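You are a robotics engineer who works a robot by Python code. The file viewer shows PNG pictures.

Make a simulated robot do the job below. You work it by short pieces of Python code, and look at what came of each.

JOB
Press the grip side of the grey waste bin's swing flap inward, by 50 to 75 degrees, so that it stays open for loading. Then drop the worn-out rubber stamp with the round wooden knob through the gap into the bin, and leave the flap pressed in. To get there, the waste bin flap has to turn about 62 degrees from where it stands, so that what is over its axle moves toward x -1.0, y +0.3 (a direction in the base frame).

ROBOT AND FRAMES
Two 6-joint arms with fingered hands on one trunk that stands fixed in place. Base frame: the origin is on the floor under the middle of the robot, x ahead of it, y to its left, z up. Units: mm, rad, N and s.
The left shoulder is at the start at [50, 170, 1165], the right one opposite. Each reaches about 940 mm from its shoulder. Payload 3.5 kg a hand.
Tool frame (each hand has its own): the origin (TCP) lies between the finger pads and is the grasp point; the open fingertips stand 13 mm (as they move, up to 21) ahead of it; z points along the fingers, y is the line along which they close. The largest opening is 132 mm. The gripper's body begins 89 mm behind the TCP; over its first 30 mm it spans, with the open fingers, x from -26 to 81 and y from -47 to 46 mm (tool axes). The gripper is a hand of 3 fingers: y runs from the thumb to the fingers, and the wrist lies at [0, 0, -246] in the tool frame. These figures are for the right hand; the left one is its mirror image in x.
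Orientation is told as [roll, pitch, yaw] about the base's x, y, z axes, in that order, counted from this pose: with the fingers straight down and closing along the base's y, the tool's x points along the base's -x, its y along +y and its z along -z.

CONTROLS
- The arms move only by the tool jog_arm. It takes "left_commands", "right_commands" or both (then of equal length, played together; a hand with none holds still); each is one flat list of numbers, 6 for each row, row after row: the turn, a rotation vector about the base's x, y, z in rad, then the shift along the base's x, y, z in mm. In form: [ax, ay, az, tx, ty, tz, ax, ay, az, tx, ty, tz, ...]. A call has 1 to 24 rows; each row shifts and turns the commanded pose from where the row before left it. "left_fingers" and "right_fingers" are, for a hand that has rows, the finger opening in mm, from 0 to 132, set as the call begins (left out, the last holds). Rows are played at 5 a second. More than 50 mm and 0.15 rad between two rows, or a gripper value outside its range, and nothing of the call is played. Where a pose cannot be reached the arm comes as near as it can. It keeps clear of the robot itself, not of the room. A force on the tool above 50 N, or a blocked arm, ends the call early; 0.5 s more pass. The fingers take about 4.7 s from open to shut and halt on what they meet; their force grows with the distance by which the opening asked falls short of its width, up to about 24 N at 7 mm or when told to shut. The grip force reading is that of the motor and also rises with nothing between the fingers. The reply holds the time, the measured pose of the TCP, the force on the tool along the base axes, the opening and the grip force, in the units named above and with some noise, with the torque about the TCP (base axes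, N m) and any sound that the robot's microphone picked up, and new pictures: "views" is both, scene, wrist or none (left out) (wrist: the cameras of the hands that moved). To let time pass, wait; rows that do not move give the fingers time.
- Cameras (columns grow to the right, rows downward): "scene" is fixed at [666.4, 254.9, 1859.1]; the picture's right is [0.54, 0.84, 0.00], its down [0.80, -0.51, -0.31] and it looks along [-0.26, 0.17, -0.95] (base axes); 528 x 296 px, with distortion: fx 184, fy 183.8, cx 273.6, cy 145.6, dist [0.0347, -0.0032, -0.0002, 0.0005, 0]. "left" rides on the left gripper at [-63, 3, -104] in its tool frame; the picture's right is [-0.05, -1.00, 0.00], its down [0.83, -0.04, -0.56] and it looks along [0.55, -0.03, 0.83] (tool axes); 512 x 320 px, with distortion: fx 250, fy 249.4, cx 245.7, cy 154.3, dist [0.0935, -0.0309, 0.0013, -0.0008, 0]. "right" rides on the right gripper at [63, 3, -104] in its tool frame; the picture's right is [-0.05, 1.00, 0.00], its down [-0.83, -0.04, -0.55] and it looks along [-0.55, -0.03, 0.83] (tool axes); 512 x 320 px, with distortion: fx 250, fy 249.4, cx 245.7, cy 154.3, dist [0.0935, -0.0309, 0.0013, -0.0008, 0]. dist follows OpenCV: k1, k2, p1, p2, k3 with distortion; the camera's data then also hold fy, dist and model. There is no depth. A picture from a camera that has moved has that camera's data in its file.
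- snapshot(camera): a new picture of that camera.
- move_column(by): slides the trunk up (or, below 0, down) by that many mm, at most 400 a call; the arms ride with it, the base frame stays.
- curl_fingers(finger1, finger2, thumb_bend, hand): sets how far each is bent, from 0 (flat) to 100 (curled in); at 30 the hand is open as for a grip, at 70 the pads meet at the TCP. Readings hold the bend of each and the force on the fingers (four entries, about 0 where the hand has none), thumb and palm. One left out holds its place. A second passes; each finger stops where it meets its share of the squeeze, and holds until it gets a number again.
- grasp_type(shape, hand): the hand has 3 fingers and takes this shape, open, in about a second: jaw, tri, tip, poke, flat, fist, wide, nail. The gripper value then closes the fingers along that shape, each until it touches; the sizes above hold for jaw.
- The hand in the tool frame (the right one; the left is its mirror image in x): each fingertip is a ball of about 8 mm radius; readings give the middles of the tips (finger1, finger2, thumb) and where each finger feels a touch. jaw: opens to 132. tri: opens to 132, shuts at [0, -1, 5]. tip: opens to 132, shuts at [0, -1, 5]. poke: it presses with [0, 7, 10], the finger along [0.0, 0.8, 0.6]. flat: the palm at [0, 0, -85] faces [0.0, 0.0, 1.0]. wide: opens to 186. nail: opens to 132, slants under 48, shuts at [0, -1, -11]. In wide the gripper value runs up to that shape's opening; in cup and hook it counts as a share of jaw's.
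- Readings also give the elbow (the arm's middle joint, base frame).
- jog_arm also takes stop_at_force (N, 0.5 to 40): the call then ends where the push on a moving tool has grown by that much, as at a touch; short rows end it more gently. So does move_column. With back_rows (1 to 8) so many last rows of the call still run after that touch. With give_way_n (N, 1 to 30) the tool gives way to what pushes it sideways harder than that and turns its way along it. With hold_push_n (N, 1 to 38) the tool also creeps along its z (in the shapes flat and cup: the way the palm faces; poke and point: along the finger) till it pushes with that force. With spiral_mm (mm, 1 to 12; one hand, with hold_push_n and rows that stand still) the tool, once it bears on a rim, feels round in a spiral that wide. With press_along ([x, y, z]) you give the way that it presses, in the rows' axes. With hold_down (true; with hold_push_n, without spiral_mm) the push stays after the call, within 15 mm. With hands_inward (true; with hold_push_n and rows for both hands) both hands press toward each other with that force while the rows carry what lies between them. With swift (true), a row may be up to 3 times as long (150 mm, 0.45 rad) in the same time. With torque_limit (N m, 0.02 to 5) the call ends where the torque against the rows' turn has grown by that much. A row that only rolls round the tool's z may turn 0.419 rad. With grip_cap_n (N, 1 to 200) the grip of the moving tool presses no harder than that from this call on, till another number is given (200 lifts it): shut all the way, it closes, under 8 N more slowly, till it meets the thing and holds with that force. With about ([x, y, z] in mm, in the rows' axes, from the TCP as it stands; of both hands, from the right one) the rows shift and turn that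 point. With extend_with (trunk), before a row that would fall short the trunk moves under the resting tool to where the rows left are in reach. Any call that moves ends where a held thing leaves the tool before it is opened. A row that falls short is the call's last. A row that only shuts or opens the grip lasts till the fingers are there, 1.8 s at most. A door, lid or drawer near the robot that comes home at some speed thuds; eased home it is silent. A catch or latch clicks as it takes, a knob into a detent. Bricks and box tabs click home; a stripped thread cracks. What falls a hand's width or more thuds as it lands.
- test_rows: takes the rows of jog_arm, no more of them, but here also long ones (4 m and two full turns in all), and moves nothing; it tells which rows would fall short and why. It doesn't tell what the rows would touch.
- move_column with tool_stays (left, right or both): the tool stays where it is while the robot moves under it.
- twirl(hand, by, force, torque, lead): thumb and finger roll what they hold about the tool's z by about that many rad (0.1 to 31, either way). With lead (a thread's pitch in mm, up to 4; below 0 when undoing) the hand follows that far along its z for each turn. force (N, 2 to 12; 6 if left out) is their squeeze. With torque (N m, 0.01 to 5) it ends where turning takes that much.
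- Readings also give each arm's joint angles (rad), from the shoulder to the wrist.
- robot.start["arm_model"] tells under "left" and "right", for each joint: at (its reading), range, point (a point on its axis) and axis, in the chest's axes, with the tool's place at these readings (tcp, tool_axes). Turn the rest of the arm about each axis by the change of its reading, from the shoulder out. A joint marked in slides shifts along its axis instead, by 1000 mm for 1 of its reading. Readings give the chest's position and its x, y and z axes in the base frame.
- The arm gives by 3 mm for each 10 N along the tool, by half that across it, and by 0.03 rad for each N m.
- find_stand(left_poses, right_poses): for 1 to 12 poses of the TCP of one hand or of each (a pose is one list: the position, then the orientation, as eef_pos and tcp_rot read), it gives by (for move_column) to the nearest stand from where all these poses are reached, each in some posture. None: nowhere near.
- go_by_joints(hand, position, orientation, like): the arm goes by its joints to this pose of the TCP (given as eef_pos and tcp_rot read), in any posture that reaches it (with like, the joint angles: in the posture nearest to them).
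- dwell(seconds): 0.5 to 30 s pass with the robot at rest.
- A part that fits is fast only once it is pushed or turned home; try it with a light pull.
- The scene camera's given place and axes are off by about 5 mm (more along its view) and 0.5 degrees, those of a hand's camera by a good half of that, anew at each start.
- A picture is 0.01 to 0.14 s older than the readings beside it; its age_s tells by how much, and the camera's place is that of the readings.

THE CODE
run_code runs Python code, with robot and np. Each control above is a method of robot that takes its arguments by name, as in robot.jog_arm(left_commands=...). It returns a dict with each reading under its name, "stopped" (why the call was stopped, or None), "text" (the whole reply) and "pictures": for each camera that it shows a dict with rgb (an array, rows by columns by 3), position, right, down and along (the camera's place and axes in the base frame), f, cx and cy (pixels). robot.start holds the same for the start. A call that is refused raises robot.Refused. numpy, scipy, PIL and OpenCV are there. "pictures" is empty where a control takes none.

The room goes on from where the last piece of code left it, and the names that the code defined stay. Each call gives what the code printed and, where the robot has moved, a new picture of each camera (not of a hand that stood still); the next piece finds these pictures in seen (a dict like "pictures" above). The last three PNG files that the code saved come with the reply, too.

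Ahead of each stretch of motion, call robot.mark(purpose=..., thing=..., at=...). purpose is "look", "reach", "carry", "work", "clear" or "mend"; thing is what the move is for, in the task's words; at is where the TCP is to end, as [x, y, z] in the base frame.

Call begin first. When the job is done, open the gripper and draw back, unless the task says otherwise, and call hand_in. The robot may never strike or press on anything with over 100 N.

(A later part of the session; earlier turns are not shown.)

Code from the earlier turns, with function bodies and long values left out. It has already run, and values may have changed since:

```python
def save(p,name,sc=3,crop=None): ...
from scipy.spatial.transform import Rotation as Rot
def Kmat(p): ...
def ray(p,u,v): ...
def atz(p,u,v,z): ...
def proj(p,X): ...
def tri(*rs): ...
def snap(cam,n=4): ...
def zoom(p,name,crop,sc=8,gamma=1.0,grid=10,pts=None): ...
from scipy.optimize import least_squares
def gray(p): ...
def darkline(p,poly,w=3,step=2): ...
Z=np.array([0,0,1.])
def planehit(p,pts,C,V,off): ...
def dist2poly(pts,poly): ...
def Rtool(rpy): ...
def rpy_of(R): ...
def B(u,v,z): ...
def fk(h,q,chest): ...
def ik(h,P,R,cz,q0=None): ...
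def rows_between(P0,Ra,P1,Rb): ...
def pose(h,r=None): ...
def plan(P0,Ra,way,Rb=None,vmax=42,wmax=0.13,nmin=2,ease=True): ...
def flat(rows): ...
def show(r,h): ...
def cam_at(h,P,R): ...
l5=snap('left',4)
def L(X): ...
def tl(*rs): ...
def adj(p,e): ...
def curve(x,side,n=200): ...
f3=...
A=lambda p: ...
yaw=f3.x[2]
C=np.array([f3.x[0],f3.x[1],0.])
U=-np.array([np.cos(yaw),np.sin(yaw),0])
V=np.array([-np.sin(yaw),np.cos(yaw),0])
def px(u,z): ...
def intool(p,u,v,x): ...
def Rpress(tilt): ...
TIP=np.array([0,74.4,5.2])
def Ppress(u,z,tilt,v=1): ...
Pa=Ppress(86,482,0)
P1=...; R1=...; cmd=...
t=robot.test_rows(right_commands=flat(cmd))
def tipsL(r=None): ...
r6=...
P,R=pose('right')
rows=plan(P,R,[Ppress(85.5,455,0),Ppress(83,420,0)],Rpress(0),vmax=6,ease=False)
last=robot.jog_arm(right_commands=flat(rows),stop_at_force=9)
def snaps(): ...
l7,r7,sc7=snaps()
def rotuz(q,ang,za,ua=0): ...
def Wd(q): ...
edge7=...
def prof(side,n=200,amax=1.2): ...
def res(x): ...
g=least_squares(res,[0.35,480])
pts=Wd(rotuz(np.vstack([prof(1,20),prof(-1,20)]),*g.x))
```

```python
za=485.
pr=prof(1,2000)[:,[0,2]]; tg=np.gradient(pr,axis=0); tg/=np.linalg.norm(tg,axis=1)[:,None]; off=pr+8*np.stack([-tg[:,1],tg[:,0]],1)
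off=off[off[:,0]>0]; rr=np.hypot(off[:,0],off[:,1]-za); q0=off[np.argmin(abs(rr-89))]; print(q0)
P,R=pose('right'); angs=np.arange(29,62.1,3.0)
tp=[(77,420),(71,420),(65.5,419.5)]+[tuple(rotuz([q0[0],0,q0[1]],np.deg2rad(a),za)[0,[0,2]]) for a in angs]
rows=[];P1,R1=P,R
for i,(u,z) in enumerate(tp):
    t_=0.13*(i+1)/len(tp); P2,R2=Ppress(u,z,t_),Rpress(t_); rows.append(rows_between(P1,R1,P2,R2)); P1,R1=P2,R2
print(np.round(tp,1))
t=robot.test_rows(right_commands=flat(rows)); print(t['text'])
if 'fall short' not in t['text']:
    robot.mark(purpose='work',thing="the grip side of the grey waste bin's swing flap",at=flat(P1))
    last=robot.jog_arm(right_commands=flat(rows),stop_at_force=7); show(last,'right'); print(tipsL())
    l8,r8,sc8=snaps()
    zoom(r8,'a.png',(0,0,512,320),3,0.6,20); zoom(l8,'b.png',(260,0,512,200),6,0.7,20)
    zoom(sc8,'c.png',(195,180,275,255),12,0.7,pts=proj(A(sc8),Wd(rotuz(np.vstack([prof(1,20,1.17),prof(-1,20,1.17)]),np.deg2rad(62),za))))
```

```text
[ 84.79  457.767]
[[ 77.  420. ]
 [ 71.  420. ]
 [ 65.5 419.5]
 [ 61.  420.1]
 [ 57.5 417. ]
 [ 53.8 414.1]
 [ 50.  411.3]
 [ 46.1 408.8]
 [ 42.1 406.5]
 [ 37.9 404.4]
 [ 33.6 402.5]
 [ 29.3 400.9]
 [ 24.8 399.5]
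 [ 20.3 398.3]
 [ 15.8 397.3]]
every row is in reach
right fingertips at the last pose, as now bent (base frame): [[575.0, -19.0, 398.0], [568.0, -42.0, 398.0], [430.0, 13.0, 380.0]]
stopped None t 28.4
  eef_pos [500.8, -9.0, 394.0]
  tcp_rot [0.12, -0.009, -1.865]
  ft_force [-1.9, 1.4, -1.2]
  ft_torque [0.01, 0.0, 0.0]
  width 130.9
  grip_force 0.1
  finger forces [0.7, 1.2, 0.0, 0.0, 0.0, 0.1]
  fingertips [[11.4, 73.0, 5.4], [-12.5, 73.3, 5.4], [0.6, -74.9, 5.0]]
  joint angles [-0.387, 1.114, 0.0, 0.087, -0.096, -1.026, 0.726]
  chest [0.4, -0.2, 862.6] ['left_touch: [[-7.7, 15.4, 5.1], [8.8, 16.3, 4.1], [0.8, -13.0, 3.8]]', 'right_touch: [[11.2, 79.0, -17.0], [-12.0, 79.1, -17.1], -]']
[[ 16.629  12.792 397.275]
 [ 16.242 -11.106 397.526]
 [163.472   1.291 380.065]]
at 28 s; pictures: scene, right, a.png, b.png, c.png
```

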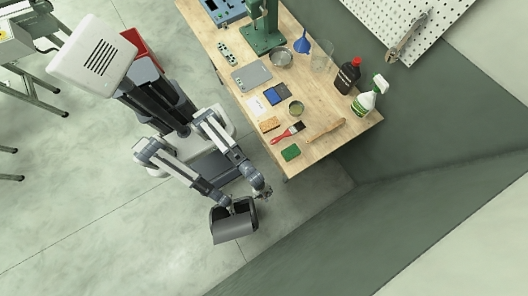

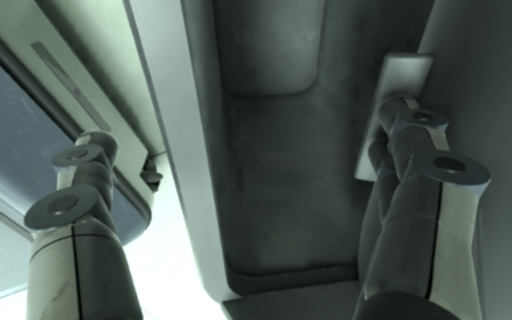

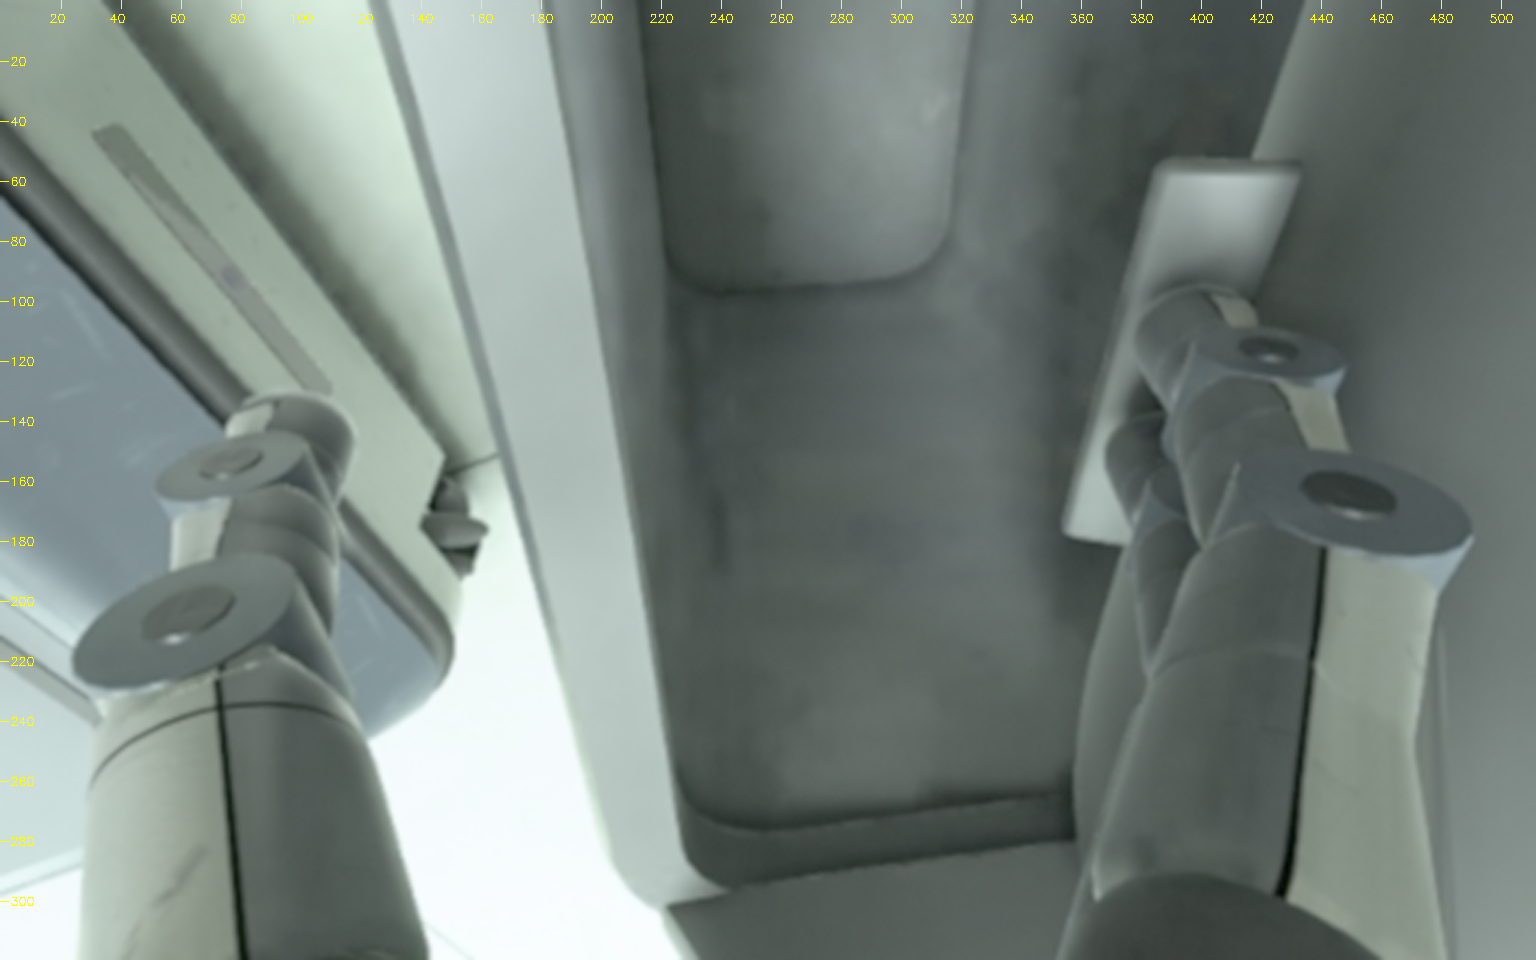

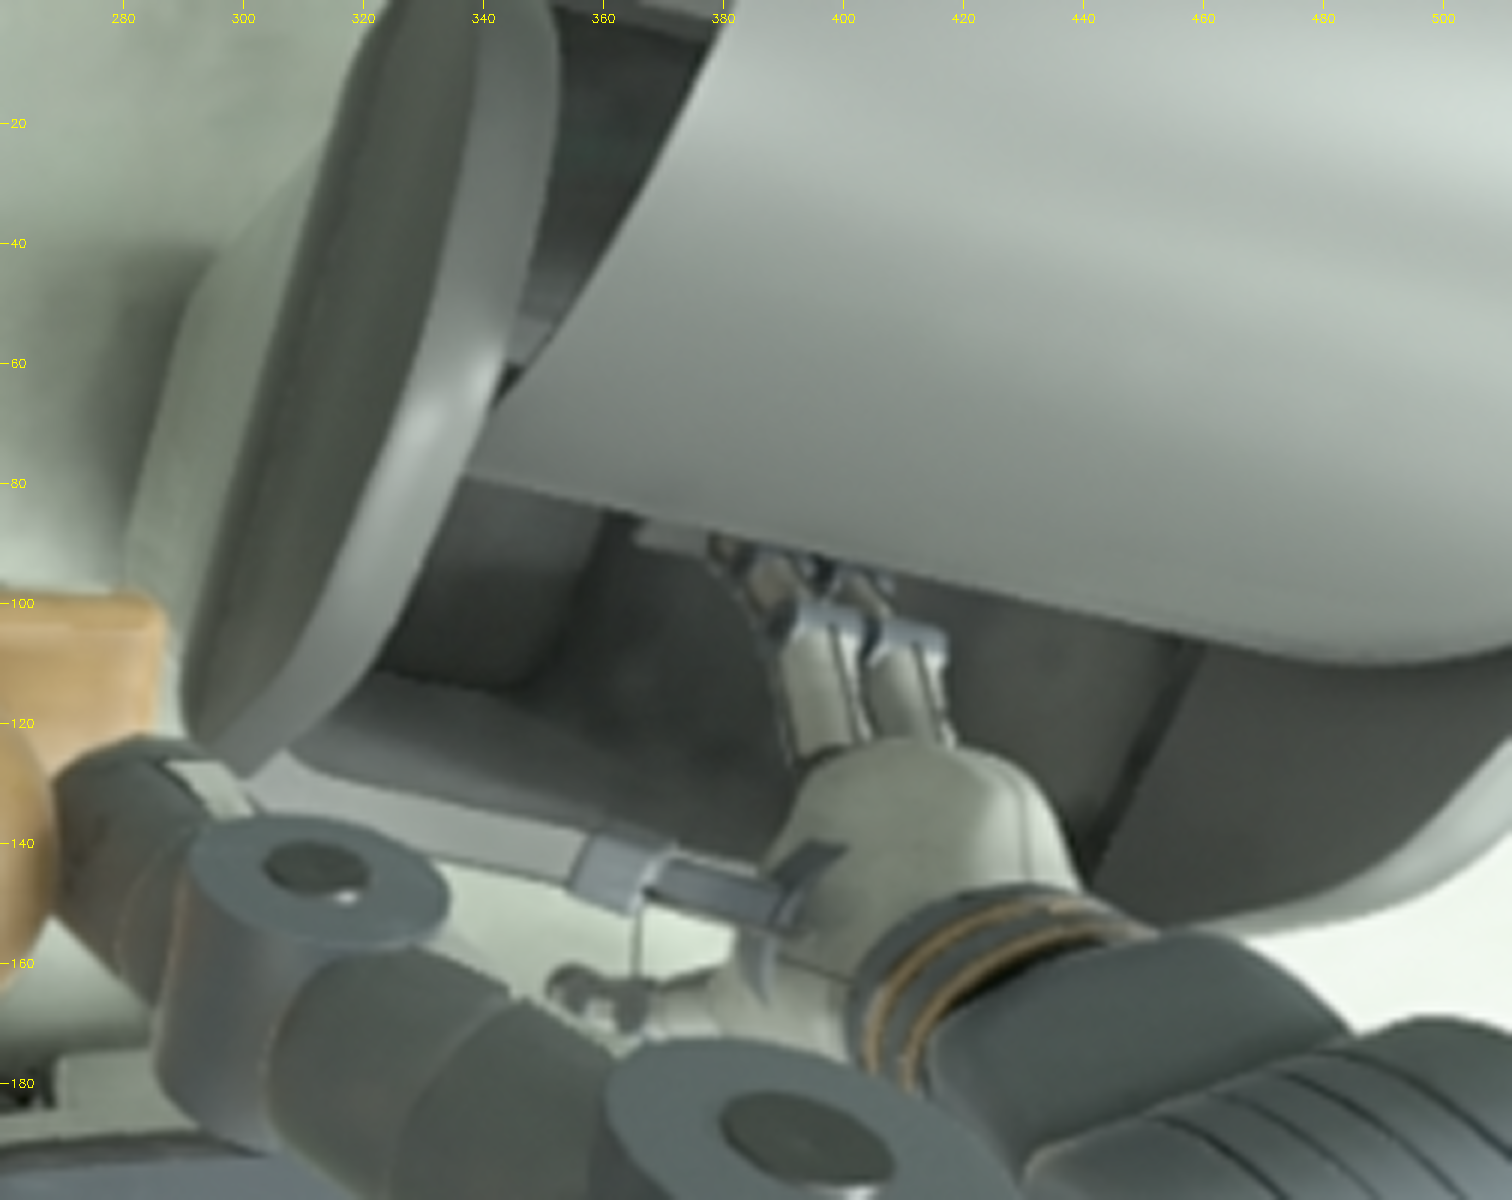

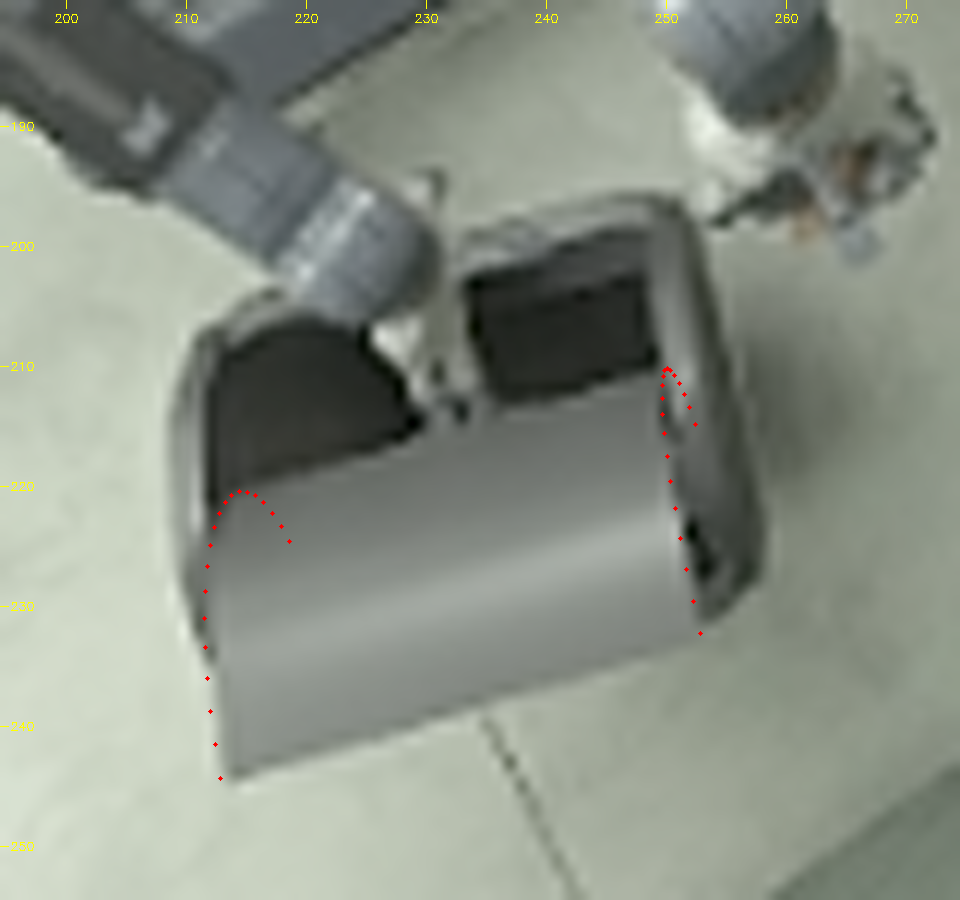

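```python
def ang_of(q): return np.rad2deg(np.arctan2(za-q[2],q[0])),np.hypot(za-q[2],q[0])
for nm,v,a,b,c in [('tip+',36,(363,46),(431,54),(388,57)),('base+',36,(385,39),(469,50),(432,56)),('tip-',-35.5,(342,159.5),None,(355.5,177))]:
    for p,q in ((r6,a),(r7,b),(r8,c)):
        if q: X=L(planehit(A(p),[q],C,V,v))[0]; print(nm,X.round(1),np.round(ang_of(X),1))
X,e=tl(ray(A(r8),388,57),ray(A(l8),365.3,89.5)); print(X,e,ang_of(X))
print('rim inner',[L(atz(A(r8),*q,400)).round(1) for q in [(181,0),(205,140),(227,280)]])
```

```text
tip+ [100.8  36.  461.6] [ 13.1 103.5]
tip+ [ 72.7  36.  414.4] [ 44.2 101.4]
tip+ [ 19.2  36.  382.9] [ 79.3 103.9]
base+ [ 85.1  36.  449.5] [22.6 92.2]
base+ [ 56.2  36.  412.6] [52.2 91.7]
base+ [  2.3  36.  388.6] [88.6 96.4]
tip- [ 98.2 -35.5 457.8] [ 15.5 101.9]
tip- [ 21.2 -35.5 385.5] [ 78.  101.8]
[ 20.1  37.4 383.1] [1.4 1.4] (np.float64(78.8415288259621), np.float64(103.86346807227262))
rim inner [array([109.8,  65.1, 400. ]), array([109.7,  11. , 400. ]), array([ 109.6, -104.7,  400. ])]
at 28 s; pictures: none, as the robot has not moved
```

```python
P,R=pose('right'); Pe=np.array([490,-240,660.])
first=np.array([[0,0,0,*(7*U+2*Z)],[0,0,0,*(11*U+11*Z)]]); P1=P+first[:,3:].sum(0)
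rows=np.vstack([first,plan(P1,R,[Ppress(52,460,.13),Ppress(55,535,.13,-20),[478,-120,620],Pe],R,vmax=42)])
print(L(P+R@TIP+np.cumsum(rows[:,3:],0)).round())
t=robot.test_rows(right_commands=flat(rows)); print(t['text'])
if 'fall short' not in t['text']:
    robot.mark(purpose='clear',thing="the grey waste bin's swing flap",at=flat(Pe))
    last=robot.jog_arm(right_commands=flat(rows)); show(last,'right')
    l9,r9,sc9=snaps()
    zoom(l9,'b.png',(260,0,512,200),6,0.7,20)
    zoom(sc9,'c.png',(195,180,275,255),12,0.7,pts=proj(A(sc9),Wd(rotuz(np.vstack([prof(1,20,1.17),prof(-1,20,1.17)]),np.deg2rad(62),za))))
```

```text
[[  22.    1.  400.]
 [  33.    1.  411.]
 [  38.    2.  420.]
 [  47.    2.  444.]
 [  57.   -2.  483.]
 [  57.  -14.  522.]
 [  49.  -33.  557.]
 [  35.  -58.  586.]
 [  18.  -87.  609.]
 [   1. -119.  628.]
 [ -15. -154.  642.]
 [ -30. -190.  654.]
 [ -39. -213.  661.]
 [ -42. -223.  664.]]
right hand would fall short: row 7, 8, 9, 10, 11, 12, 13 (row 7: joint 3 at its end (1 is at the shoulder); short by 31.0 mm and 0.0 rad; the last pose is in reach with the trunk moved by -50.0 mm; with extend_with the robot looks for a place from which the rows are in reach)
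right fingertips at the last pose, as now bent (base frame): [[563.0, -250.0, 663.0], [557.0, -273.0, 664.0], [419.0, -218.0, 646.0]]
at 28 s; pictures: scene
```

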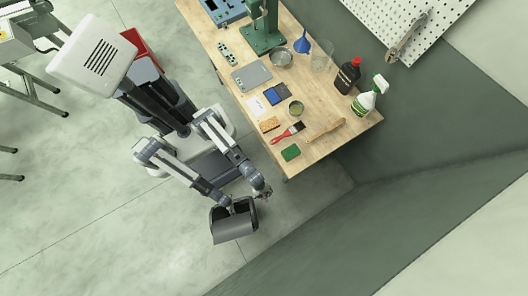

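```python
P,R=pose('right'); Pe=np.array([505,-250,665.])
first=np.array([[0,0,0,*(7*U+2*Z)],[0,0,0,*(11*U+11*Z)]]); P1=P+first[:,3:].sum(0)
rows=np.vstack([first,plan(P1,R,[Ppress(48,460,.08),Ppress(47,545,0,-12),[492,-110,632],Pe],R,vmax=42)])
rv=Rot.from_matrix(Rpress(0)@R.T).as_rotvec(); rows[2:6,:3]=np.outer([.1,.25,.35,.3],rv)
Pc,Rc=P.copy(),R.copy()
for r_ in rows:
    Pc=Pc+r_[3:]; Rc=Rot.from_rotvec(r_[:3]).as_matrix()@Rc; print(L(Pc+Rc@TIP).round(),round(np.linalg.norm(Pc-246*Rc[:,2]-[50,-170,863])))
t=robot.test_rows(right_commands=flat(rows)); print(t['text'])
if 'fall short' not in t['text']:
    robot.mark(purpose='clear',thing="the grey waste bin's swing flap",at=flat(Pe))
    last=robot.jog_arm(right_commands=flat(rows)); show(last,'right')
    l9,r9,sc9=snaps()
    zoom(l9,'b.png',(260,0,512,200),6,0.7,20)
    zoom(sc9,'c.png',(195,180,275,255),12,0.7,pts=proj(A(sc9),Wd(rotuz(np.vstack([prof(1,20,1.17),prof(-1,20,1.17)]),np.deg2rad(62),za))))
```

```text
[ 22.   1. 400.] 503
[ 33.   1. 411.] 491
[ 36.   1. 420.] 486
[ 44.   1. 441.] 477
[ 51.   1. 477.] 465
[ 52.  -3. 513.] 458
[ 46. -14. 550.] 450
[ 32. -34. 581.] 445
[ 15. -61. 605.] 444
[ -2. -91. 623.] 446
[ -19. -124.  637.] 448
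[ -34. -159.  647.] 452
[ -48. -195.  654.] 458
[ -56. -219.  658.] 462
[ -59. -228.  660.] 464
every row is in reach
right fingertips at the last pose, as now bent (base frame): [[578.0, -260.0, 660.0], [572.0, -283.0, 660.0], [433.0, -228.0, 660.0]]
stopped None t 31.8
  eef_pos [505.9, -248.8, 665.4]
  tcp_rot [0.005, 0.008, -1.868]
  ft_force [-0.2, -0.1, 0.8]
  ft_torque [0.01, 0.0, -0.05]
  width 131.8
  grip_force 0.0
  finger forces [0.0, 0.0, 0.0, 0.0, 0.1, 0.0]
  fingertips [[11.8, 74.7, 5.0], [-12.5, 73.3, 5.4], [0.6, -74.9, 5.0]]
  joint angles [0.178, 1.677, 0.0, 0.044, 0.007, -1.67, 0.122]
  chest [0.4, -0.5, 862.6] ['left_touch: [[-7.8, 14.2, 4.6], [9.3, 15.6, 2.5], [1.1, -14.0, 5.5]]']
at 32 s; pictures: scene, right, b.png, c.png
```

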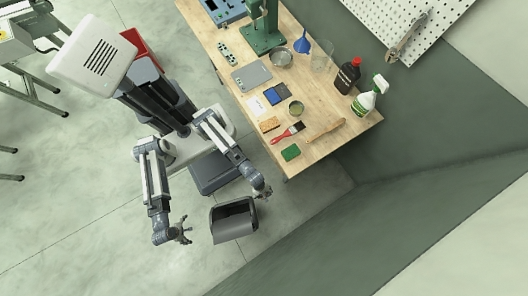

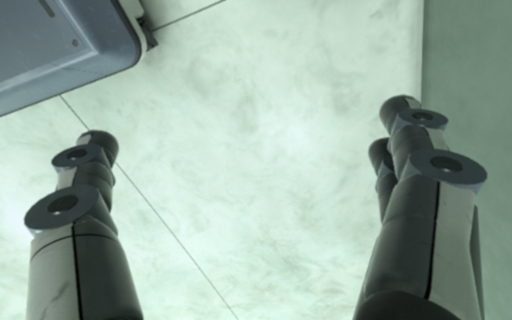

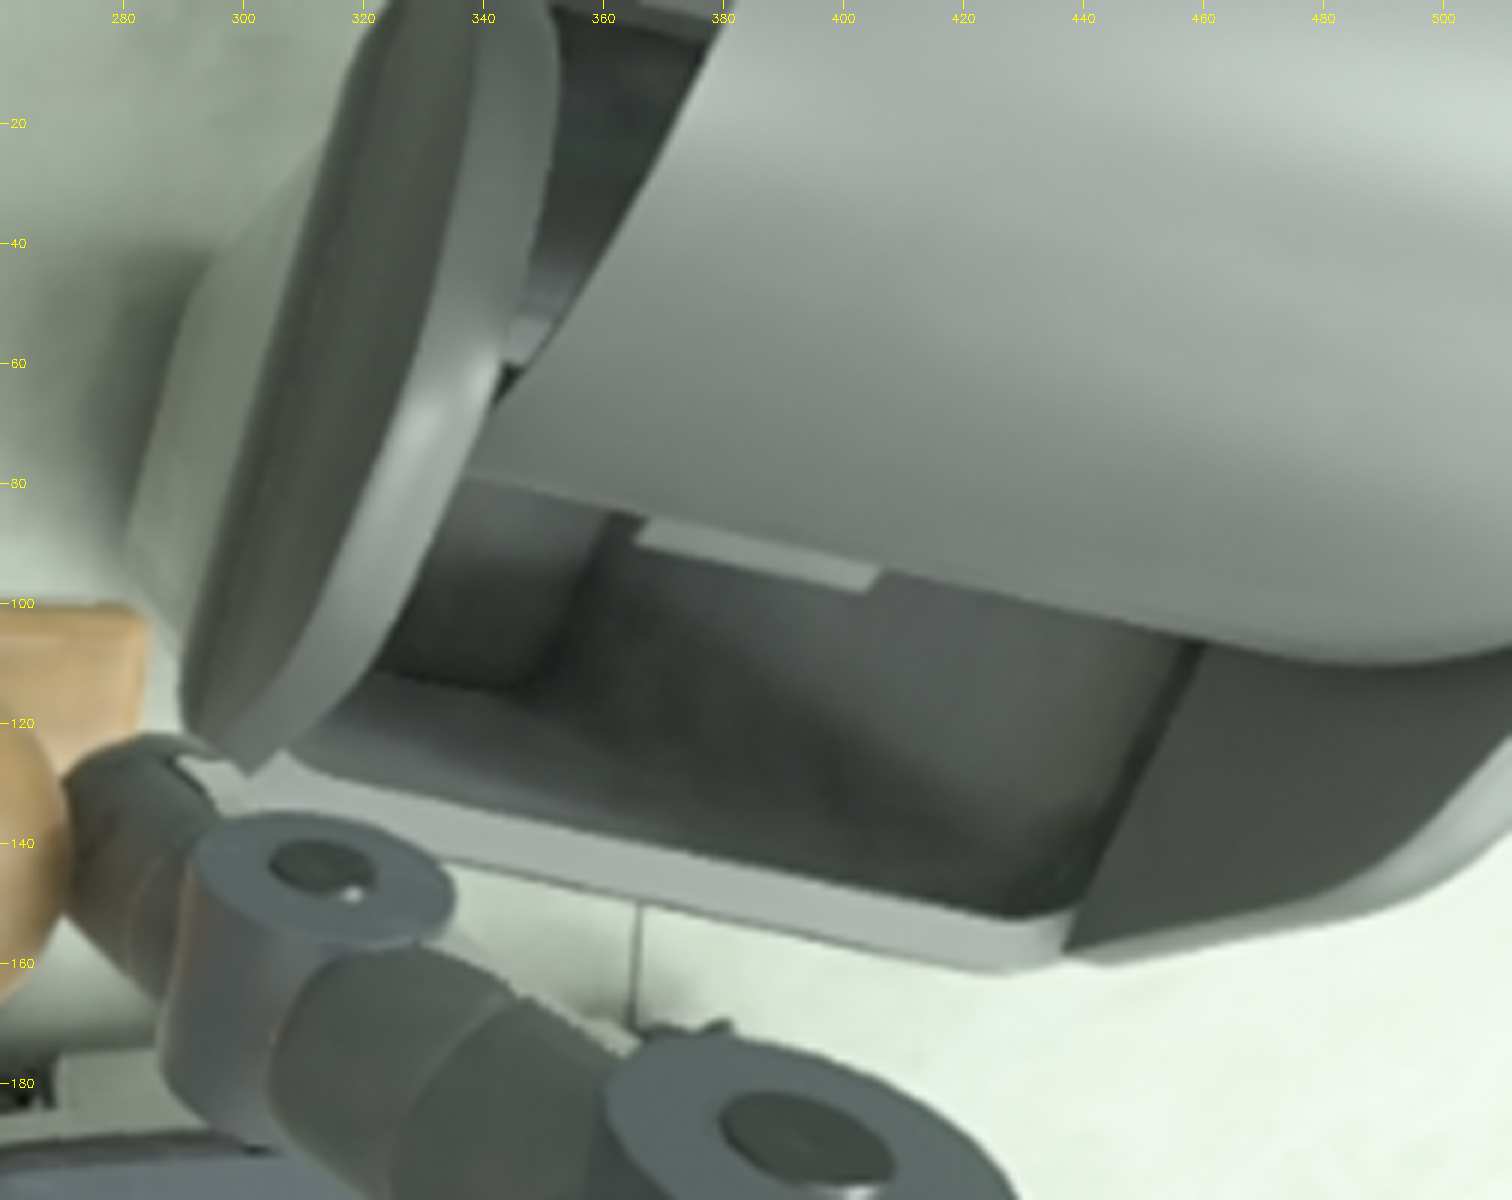

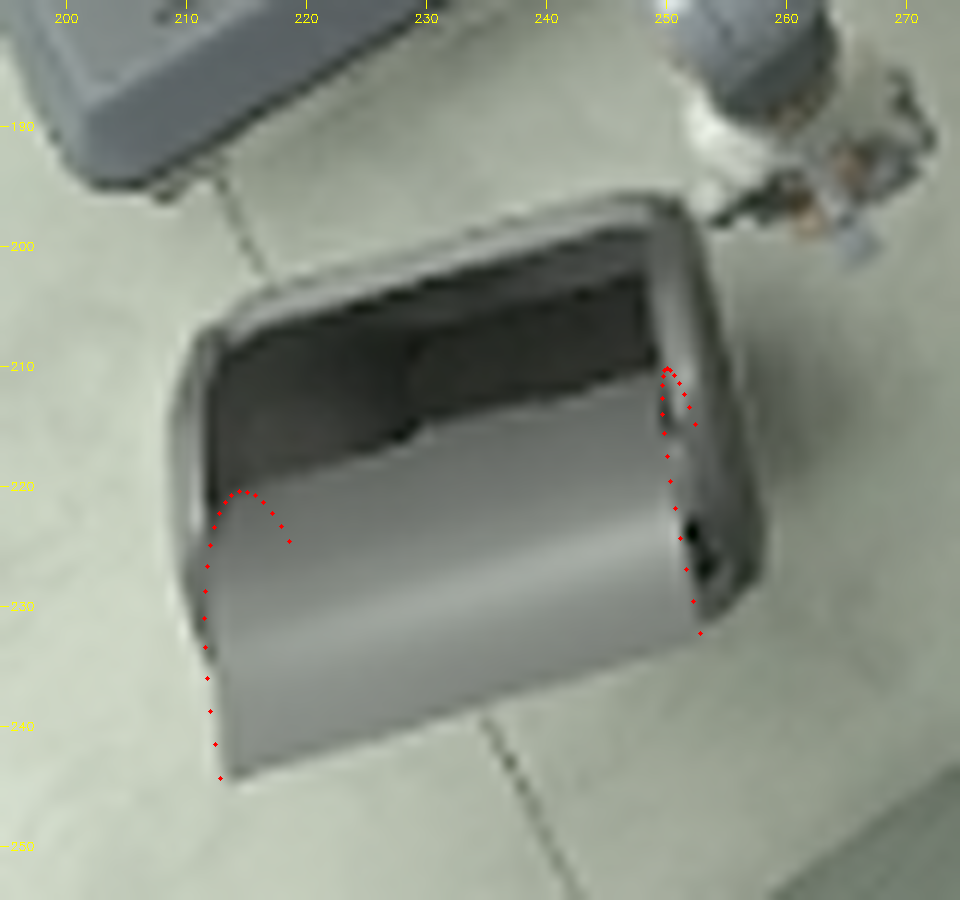

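```python
show(last,'left')
P,R=pose('left'); Pd=B(62,5,445); Rd=Rtool([0,-0.24,yaw])
rows=plan(P,R,[B(68,115,672),B(63,20,550),Pd],Rd,vmax=36)
print(L(P+np.cumsum(rows[:,3:],0)).round())
t=robot.test_rows(left_commands=flat(rows)); print(t['text'])
if 'fall short' not in t['text']:
    robot.mark(purpose='carry',thing='the worn-out rubber stamp with the round wooden knob',at=flat(Pd))
    last=robot.jog_arm(left_commands=flat(rows)); show(last,'left'); print(L(last['left_eef_pos']))
    l10=snap('left',3); l10['cam']=0; zoom(l10,'a.png',(0,0,512,320),3,0.7,20)
```

```text
stopped None t 31.8
  eef_pos [588.5, 235.2, 749.1]
  tcp_rot [-0.004, -0.283, -0.123]
  ft_force [0.3, 0.3, -0.4]
  ft_torque [0.02, -0.03, -0.02]
  width 24.0
  grip_force 12.0
  finger forces [5.0, 6.0, 0.0, 0.1, 10.8, 0.0]
  fingertips [[-12.3, 18.7, 5.3], [11.9, 19.7, 4.0], [-0.1, -20.1, 4.6]]
  joint angles [0.161, 1.826, 0.0, 0.072, 0.082, -1.555, 1.299]
  chest [0.4, -0.5, 862.6] ['left_touch: [[-7.8, 14.2, 4.6], [9.3, 15.6, 2.5], [1.1, -14.0, 5.5]]']
[[ 77. 252. 746.]
 [ 76. 233. 737.]
 [ 74. 203. 723.]
 [ 72. 173. 708.]
 [ 70. 144. 692.]
 [ 68. 116. 673.]
 [ 67.  90. 651.]
 [ 65.  67. 628.]
 [ 64.  46. 601.]
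 [ 63.  29. 572.]
 [ 63.  17. 541.]
 [ 62.  10. 508.]
 [ 62.   7. 475.]
 [ 62.   5. 454.]
 [ 62.   5. 445.]]
every row is in reach
left fingertips at the last pose, as now bent (base frame): [[547.0, 2.0, 443.0], [524.0, 9.0, 439.0], [524.0, -32.0, 441.0]]
stopped None t 35.3
  eef_pos [528.8, -12.0, 447.1]
  tcp_rot [0.002, -0.242, -0.298]
  ft_force [-0.2, -0.3, -0.6]
  ft_torque [-0.01, 0.02, 0.0]
  width 24.0
  grip_force 8.2
  finger forces [4.0, 4.0, 0.0, 0.0, 7.5, 0.1]
  fingertips [[-12.6, 19.8, 5.2], [11.5, 20.2, 5.5], [-0.1, -20.1, 4.6]]
  joint angles [-0.374, 1.197, 0.0, 0.066, -0.024, -0.956, 1.66]
  chest [0.4, -0.8, 862.6] ['left_touch: [[-7.6, 14.5, 6.1], [9.4, 15.4, 4.9], [0.6, -13.7, 4.7]]']
[ 62.06    6.441 447.1  ]
at 35 s; pictures: scene, left, a.png
```

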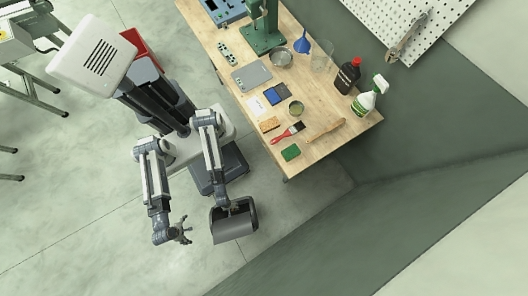

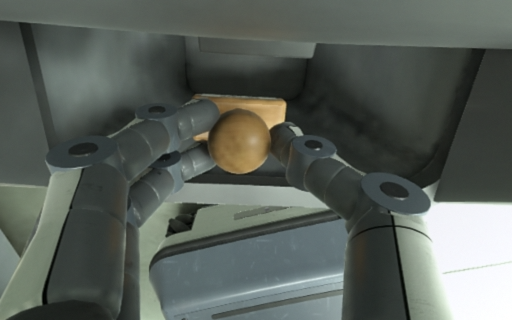

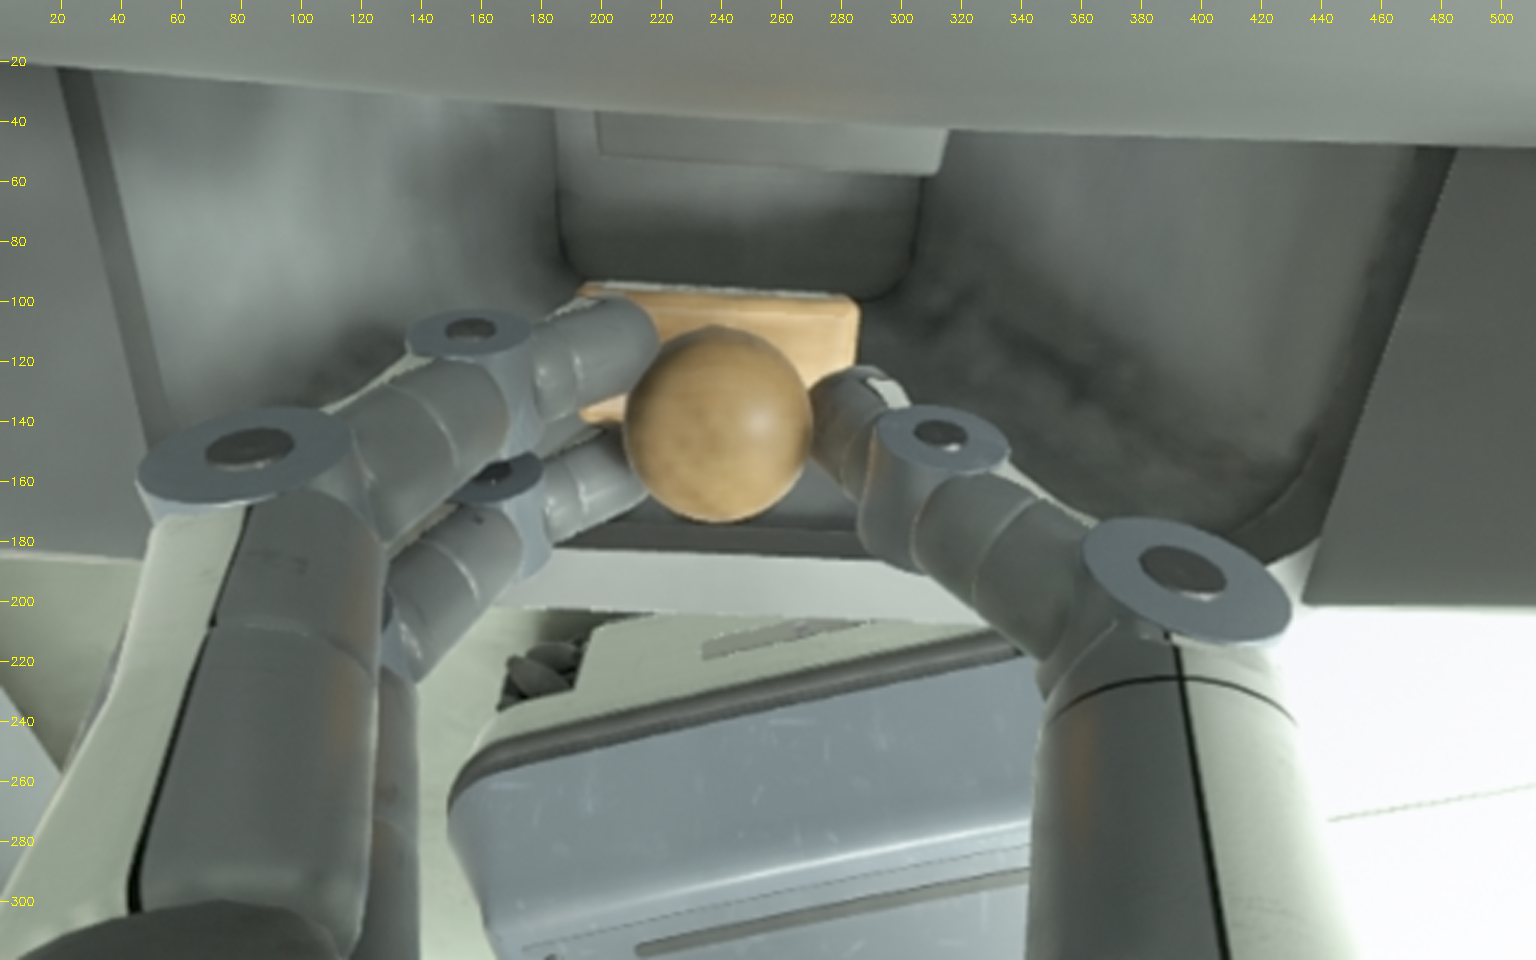

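```python
robot.mark(purpose='clear',thing='the worn-out rubber stamp with the round wooden knob',at=flat(last['left_eef_pos']))
last=robot.jog_arm(left_commands=[0.]*12,left_fingers=65); show(last,'left'); print(last['text'][-400:])
l11=snap('left',3); l11['cam']=0; zoom(l11,'a.png',(0,0,512,320),3,0.7,20)
```

```text
stopped None t 36.8
  eef_pos [528.7, -12.0, 447.4]
  tcp_rot [0.002, -0.242, -0.298]
  ft_force [-0.3, 0.0, -0.2]
  ft_torque [0.03, 0.04, 0.04]
  width 64.6
  grip_force 0.0
  finger forces [0.0, 0.0, 0.0, 0.0, 0.0, 0.1]
  fingertips [[-11.9, 39.8, 5.5], [11.8, 40.4, 5.0], [-0.8, -42.2, 4.1]]
  joint angles [-0.374, 1.197, 0.0, 0.065, -0.024, -0.958, 1.66]
  chest [0.4, -0.8, 862.6] []
s: [[11.8, 74.7, 5.0], [-12.5, 73.3, 5.4], [0.6, -74.9, 5.0]]
right_joint angles: [0.176, 1.677, 0.0, 0.044, 0.005, -1.67, 0.124]
right_elbow: [405.6, -234.7, 901.1]
left joints allow a turn about the tool's z of: [4.538, -1.222]
trunk travel left (down, up): [-350.0, 360.0]
chest position: [0.4, -0.8, 862.6]
chest axes: [[1.0, 0.0, -0.0008], [0.0, 1.0, 0.0003], [0.0008, -0.0003, 1.0]]
heard: thud
at 37 s; pictures: scene, left, a.png
```

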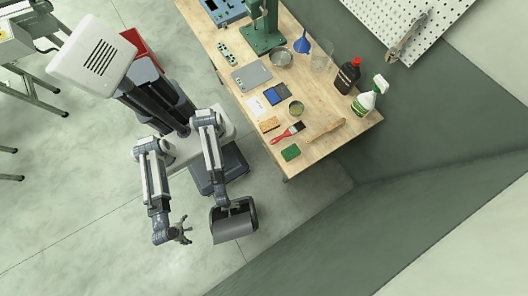

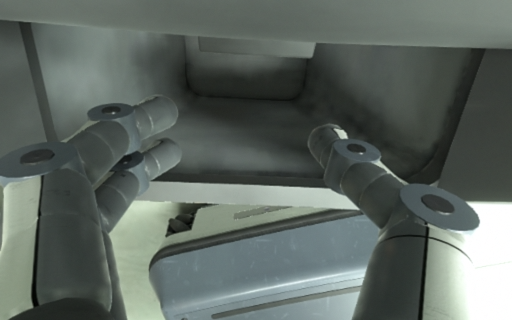

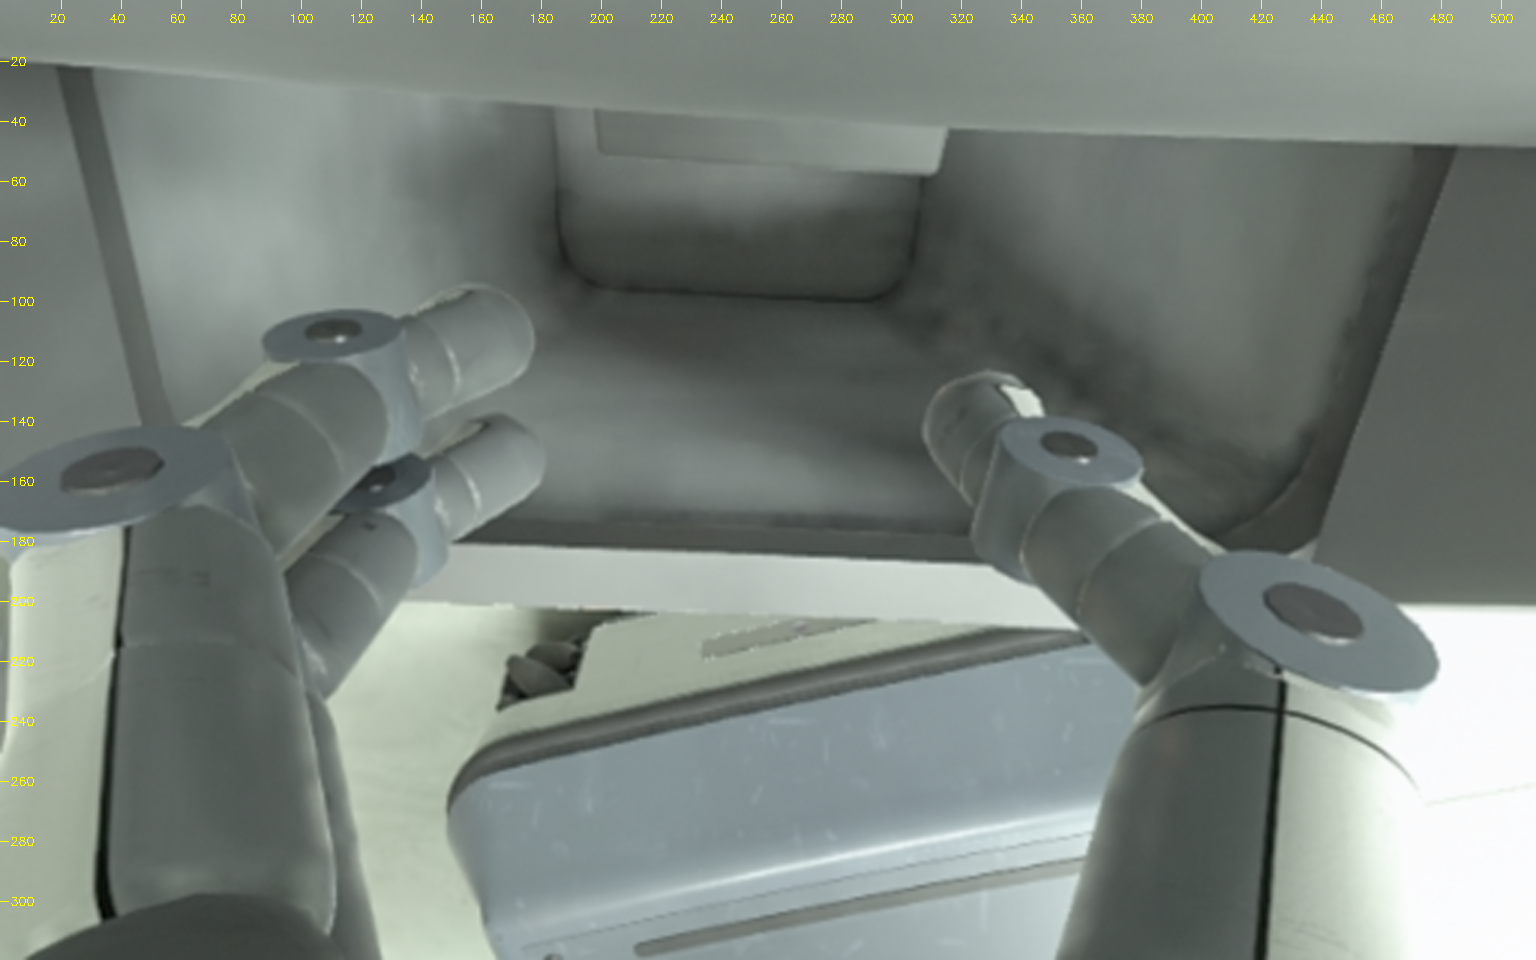

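```python
P,R=pose('left'); Pe=B(122,65,610); Re=Rtool([0,-0.05,yaw+1.5])
rows=plan(P,R,[B(80,12,530),Pe],R,vmax=22)
n=len(rows); 
rv=Rot.from_matrix(Re@R.T).as_rotvec()
for vm in (22,20,18,16,15,14):
    rows=plan(P,R,[B(80,12,530),Pe],R,vmax=vm); n=len(rows)
    w=np.array([max(0,min(1,(i-1.0)/2.5,(n-i)/2.)) for i in range(n)]); w/=w.sum()
    if w.max()*np.linalg.norm(rv)<0.148: break
rows[:,:3]=np.outer(w,rv)
# clearance of the hand's outline from the flap and the cheeks
hand=np.array([[x,y,z] for x in (-28,28) for y in (-62,62) for z in (13,-40,-90)]+[[-81,y,z] for y in (-15,20) for z in (-89,-120)])
fl=rotuz(prof(1,100,1.17),np.deg2rad(63),za)[:,[0,2]]
Pc,Rc=P.copy(),R.copy()
for r_ in rows:
    Pc=Pc+r_[3:]; Rc=Rot.from_rotvec(r_[:3]).as_matrix()@Rc; H=L(Pc+hand@Rc.T)
    print(L(Pc).round(),round(np.linalg.norm(H[:,None,[0,2]]-fl[None],axis=2).min()),H[:,2].min().round(),H[:,1].max().round())
t=robot.test_rows(left_commands=flat(rows)); print(t['text'])
if 'fall short' not in t['text']:
    robot.mark(purpose='clear',thing='the grey waste bin',at=flat(Pe))
    last=robot.jog_arm(left_commands=flat(rows),left_fingers=90); show(last,'left')
    l12,r12,sc12=snaps(); zoom(l12,'a.png',(0,0,512,320),3,0.7,20)
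    zoom(sc12,'c.png',(195,180,275,255),12,0.7,pts=proj(A(sc12),Wd(rotuz(np.vstack([prof(1,20,1.17),prof(-1,20,1.17)]),np.deg2rad(62),za))))
    save(sc12,'b.png')
```

```text
[ 63.   6. 451.] 18 432.0 68.0
[ 64.   6. 460.] 20 441.0 68.0
[ 67.   6. 475.] 22 456.0 69.0
[ 70.   6. 490.] 23 470.0 72.0
[ 73.   7. 504.] 26 485.0 75.0
[ 77.   9. 519.] 31 499.0 78.0
[ 81.  13. 533.] 38 513.0 81.0
[ 86.  18. 546.] 47 526.0 85.0
[ 91.  24. 558.] 57 539.0 89.0
[ 97.  32. 569.] 67 551.0 101.0
[104.  40. 580.] 78 563.0 113.0
[110.  48. 591.] 89 574.0 124.0
[116.  57. 601.] 101 585.0 135.0
[120.  63. 607.] 109 592.0 141.0
[122.  65. 610.] 113 596.0 143.0
every row is in reach
left fingertips at the last pose, as now bent (base frame): [[456.0, 87.0, 604.0], [447.0, 64.0, 602.0], [528.0, 46.0, 604.0]]
stopped None t 40.2
  eef_pos [488.7, 61.9, 605.6]
  tcp_rot [-0.001, -0.041, 1.175]
  ft_force [-0.6, 0.4, -0.9]
  ft_torque [0.01, 0.01, 0.02]
  width 87.8
  grip_force 0.1
  finger forces [0.0, 0.0, 0.0, 0.0, 0.0, 0.0]
  fingertips [[-11.6, 52.6, 5.8], [11.9, 52.8, 4.6], [-0.2, -53.7, 4.1]]
  joint angles [-0.264, 1.548, 0.0, 0.031, -0.04, -1.543, 3.011]
  chest [0.4, -0.7, 862.6] []
at 40 s; pictures: scene, left, a.png, c.png, b.png
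```

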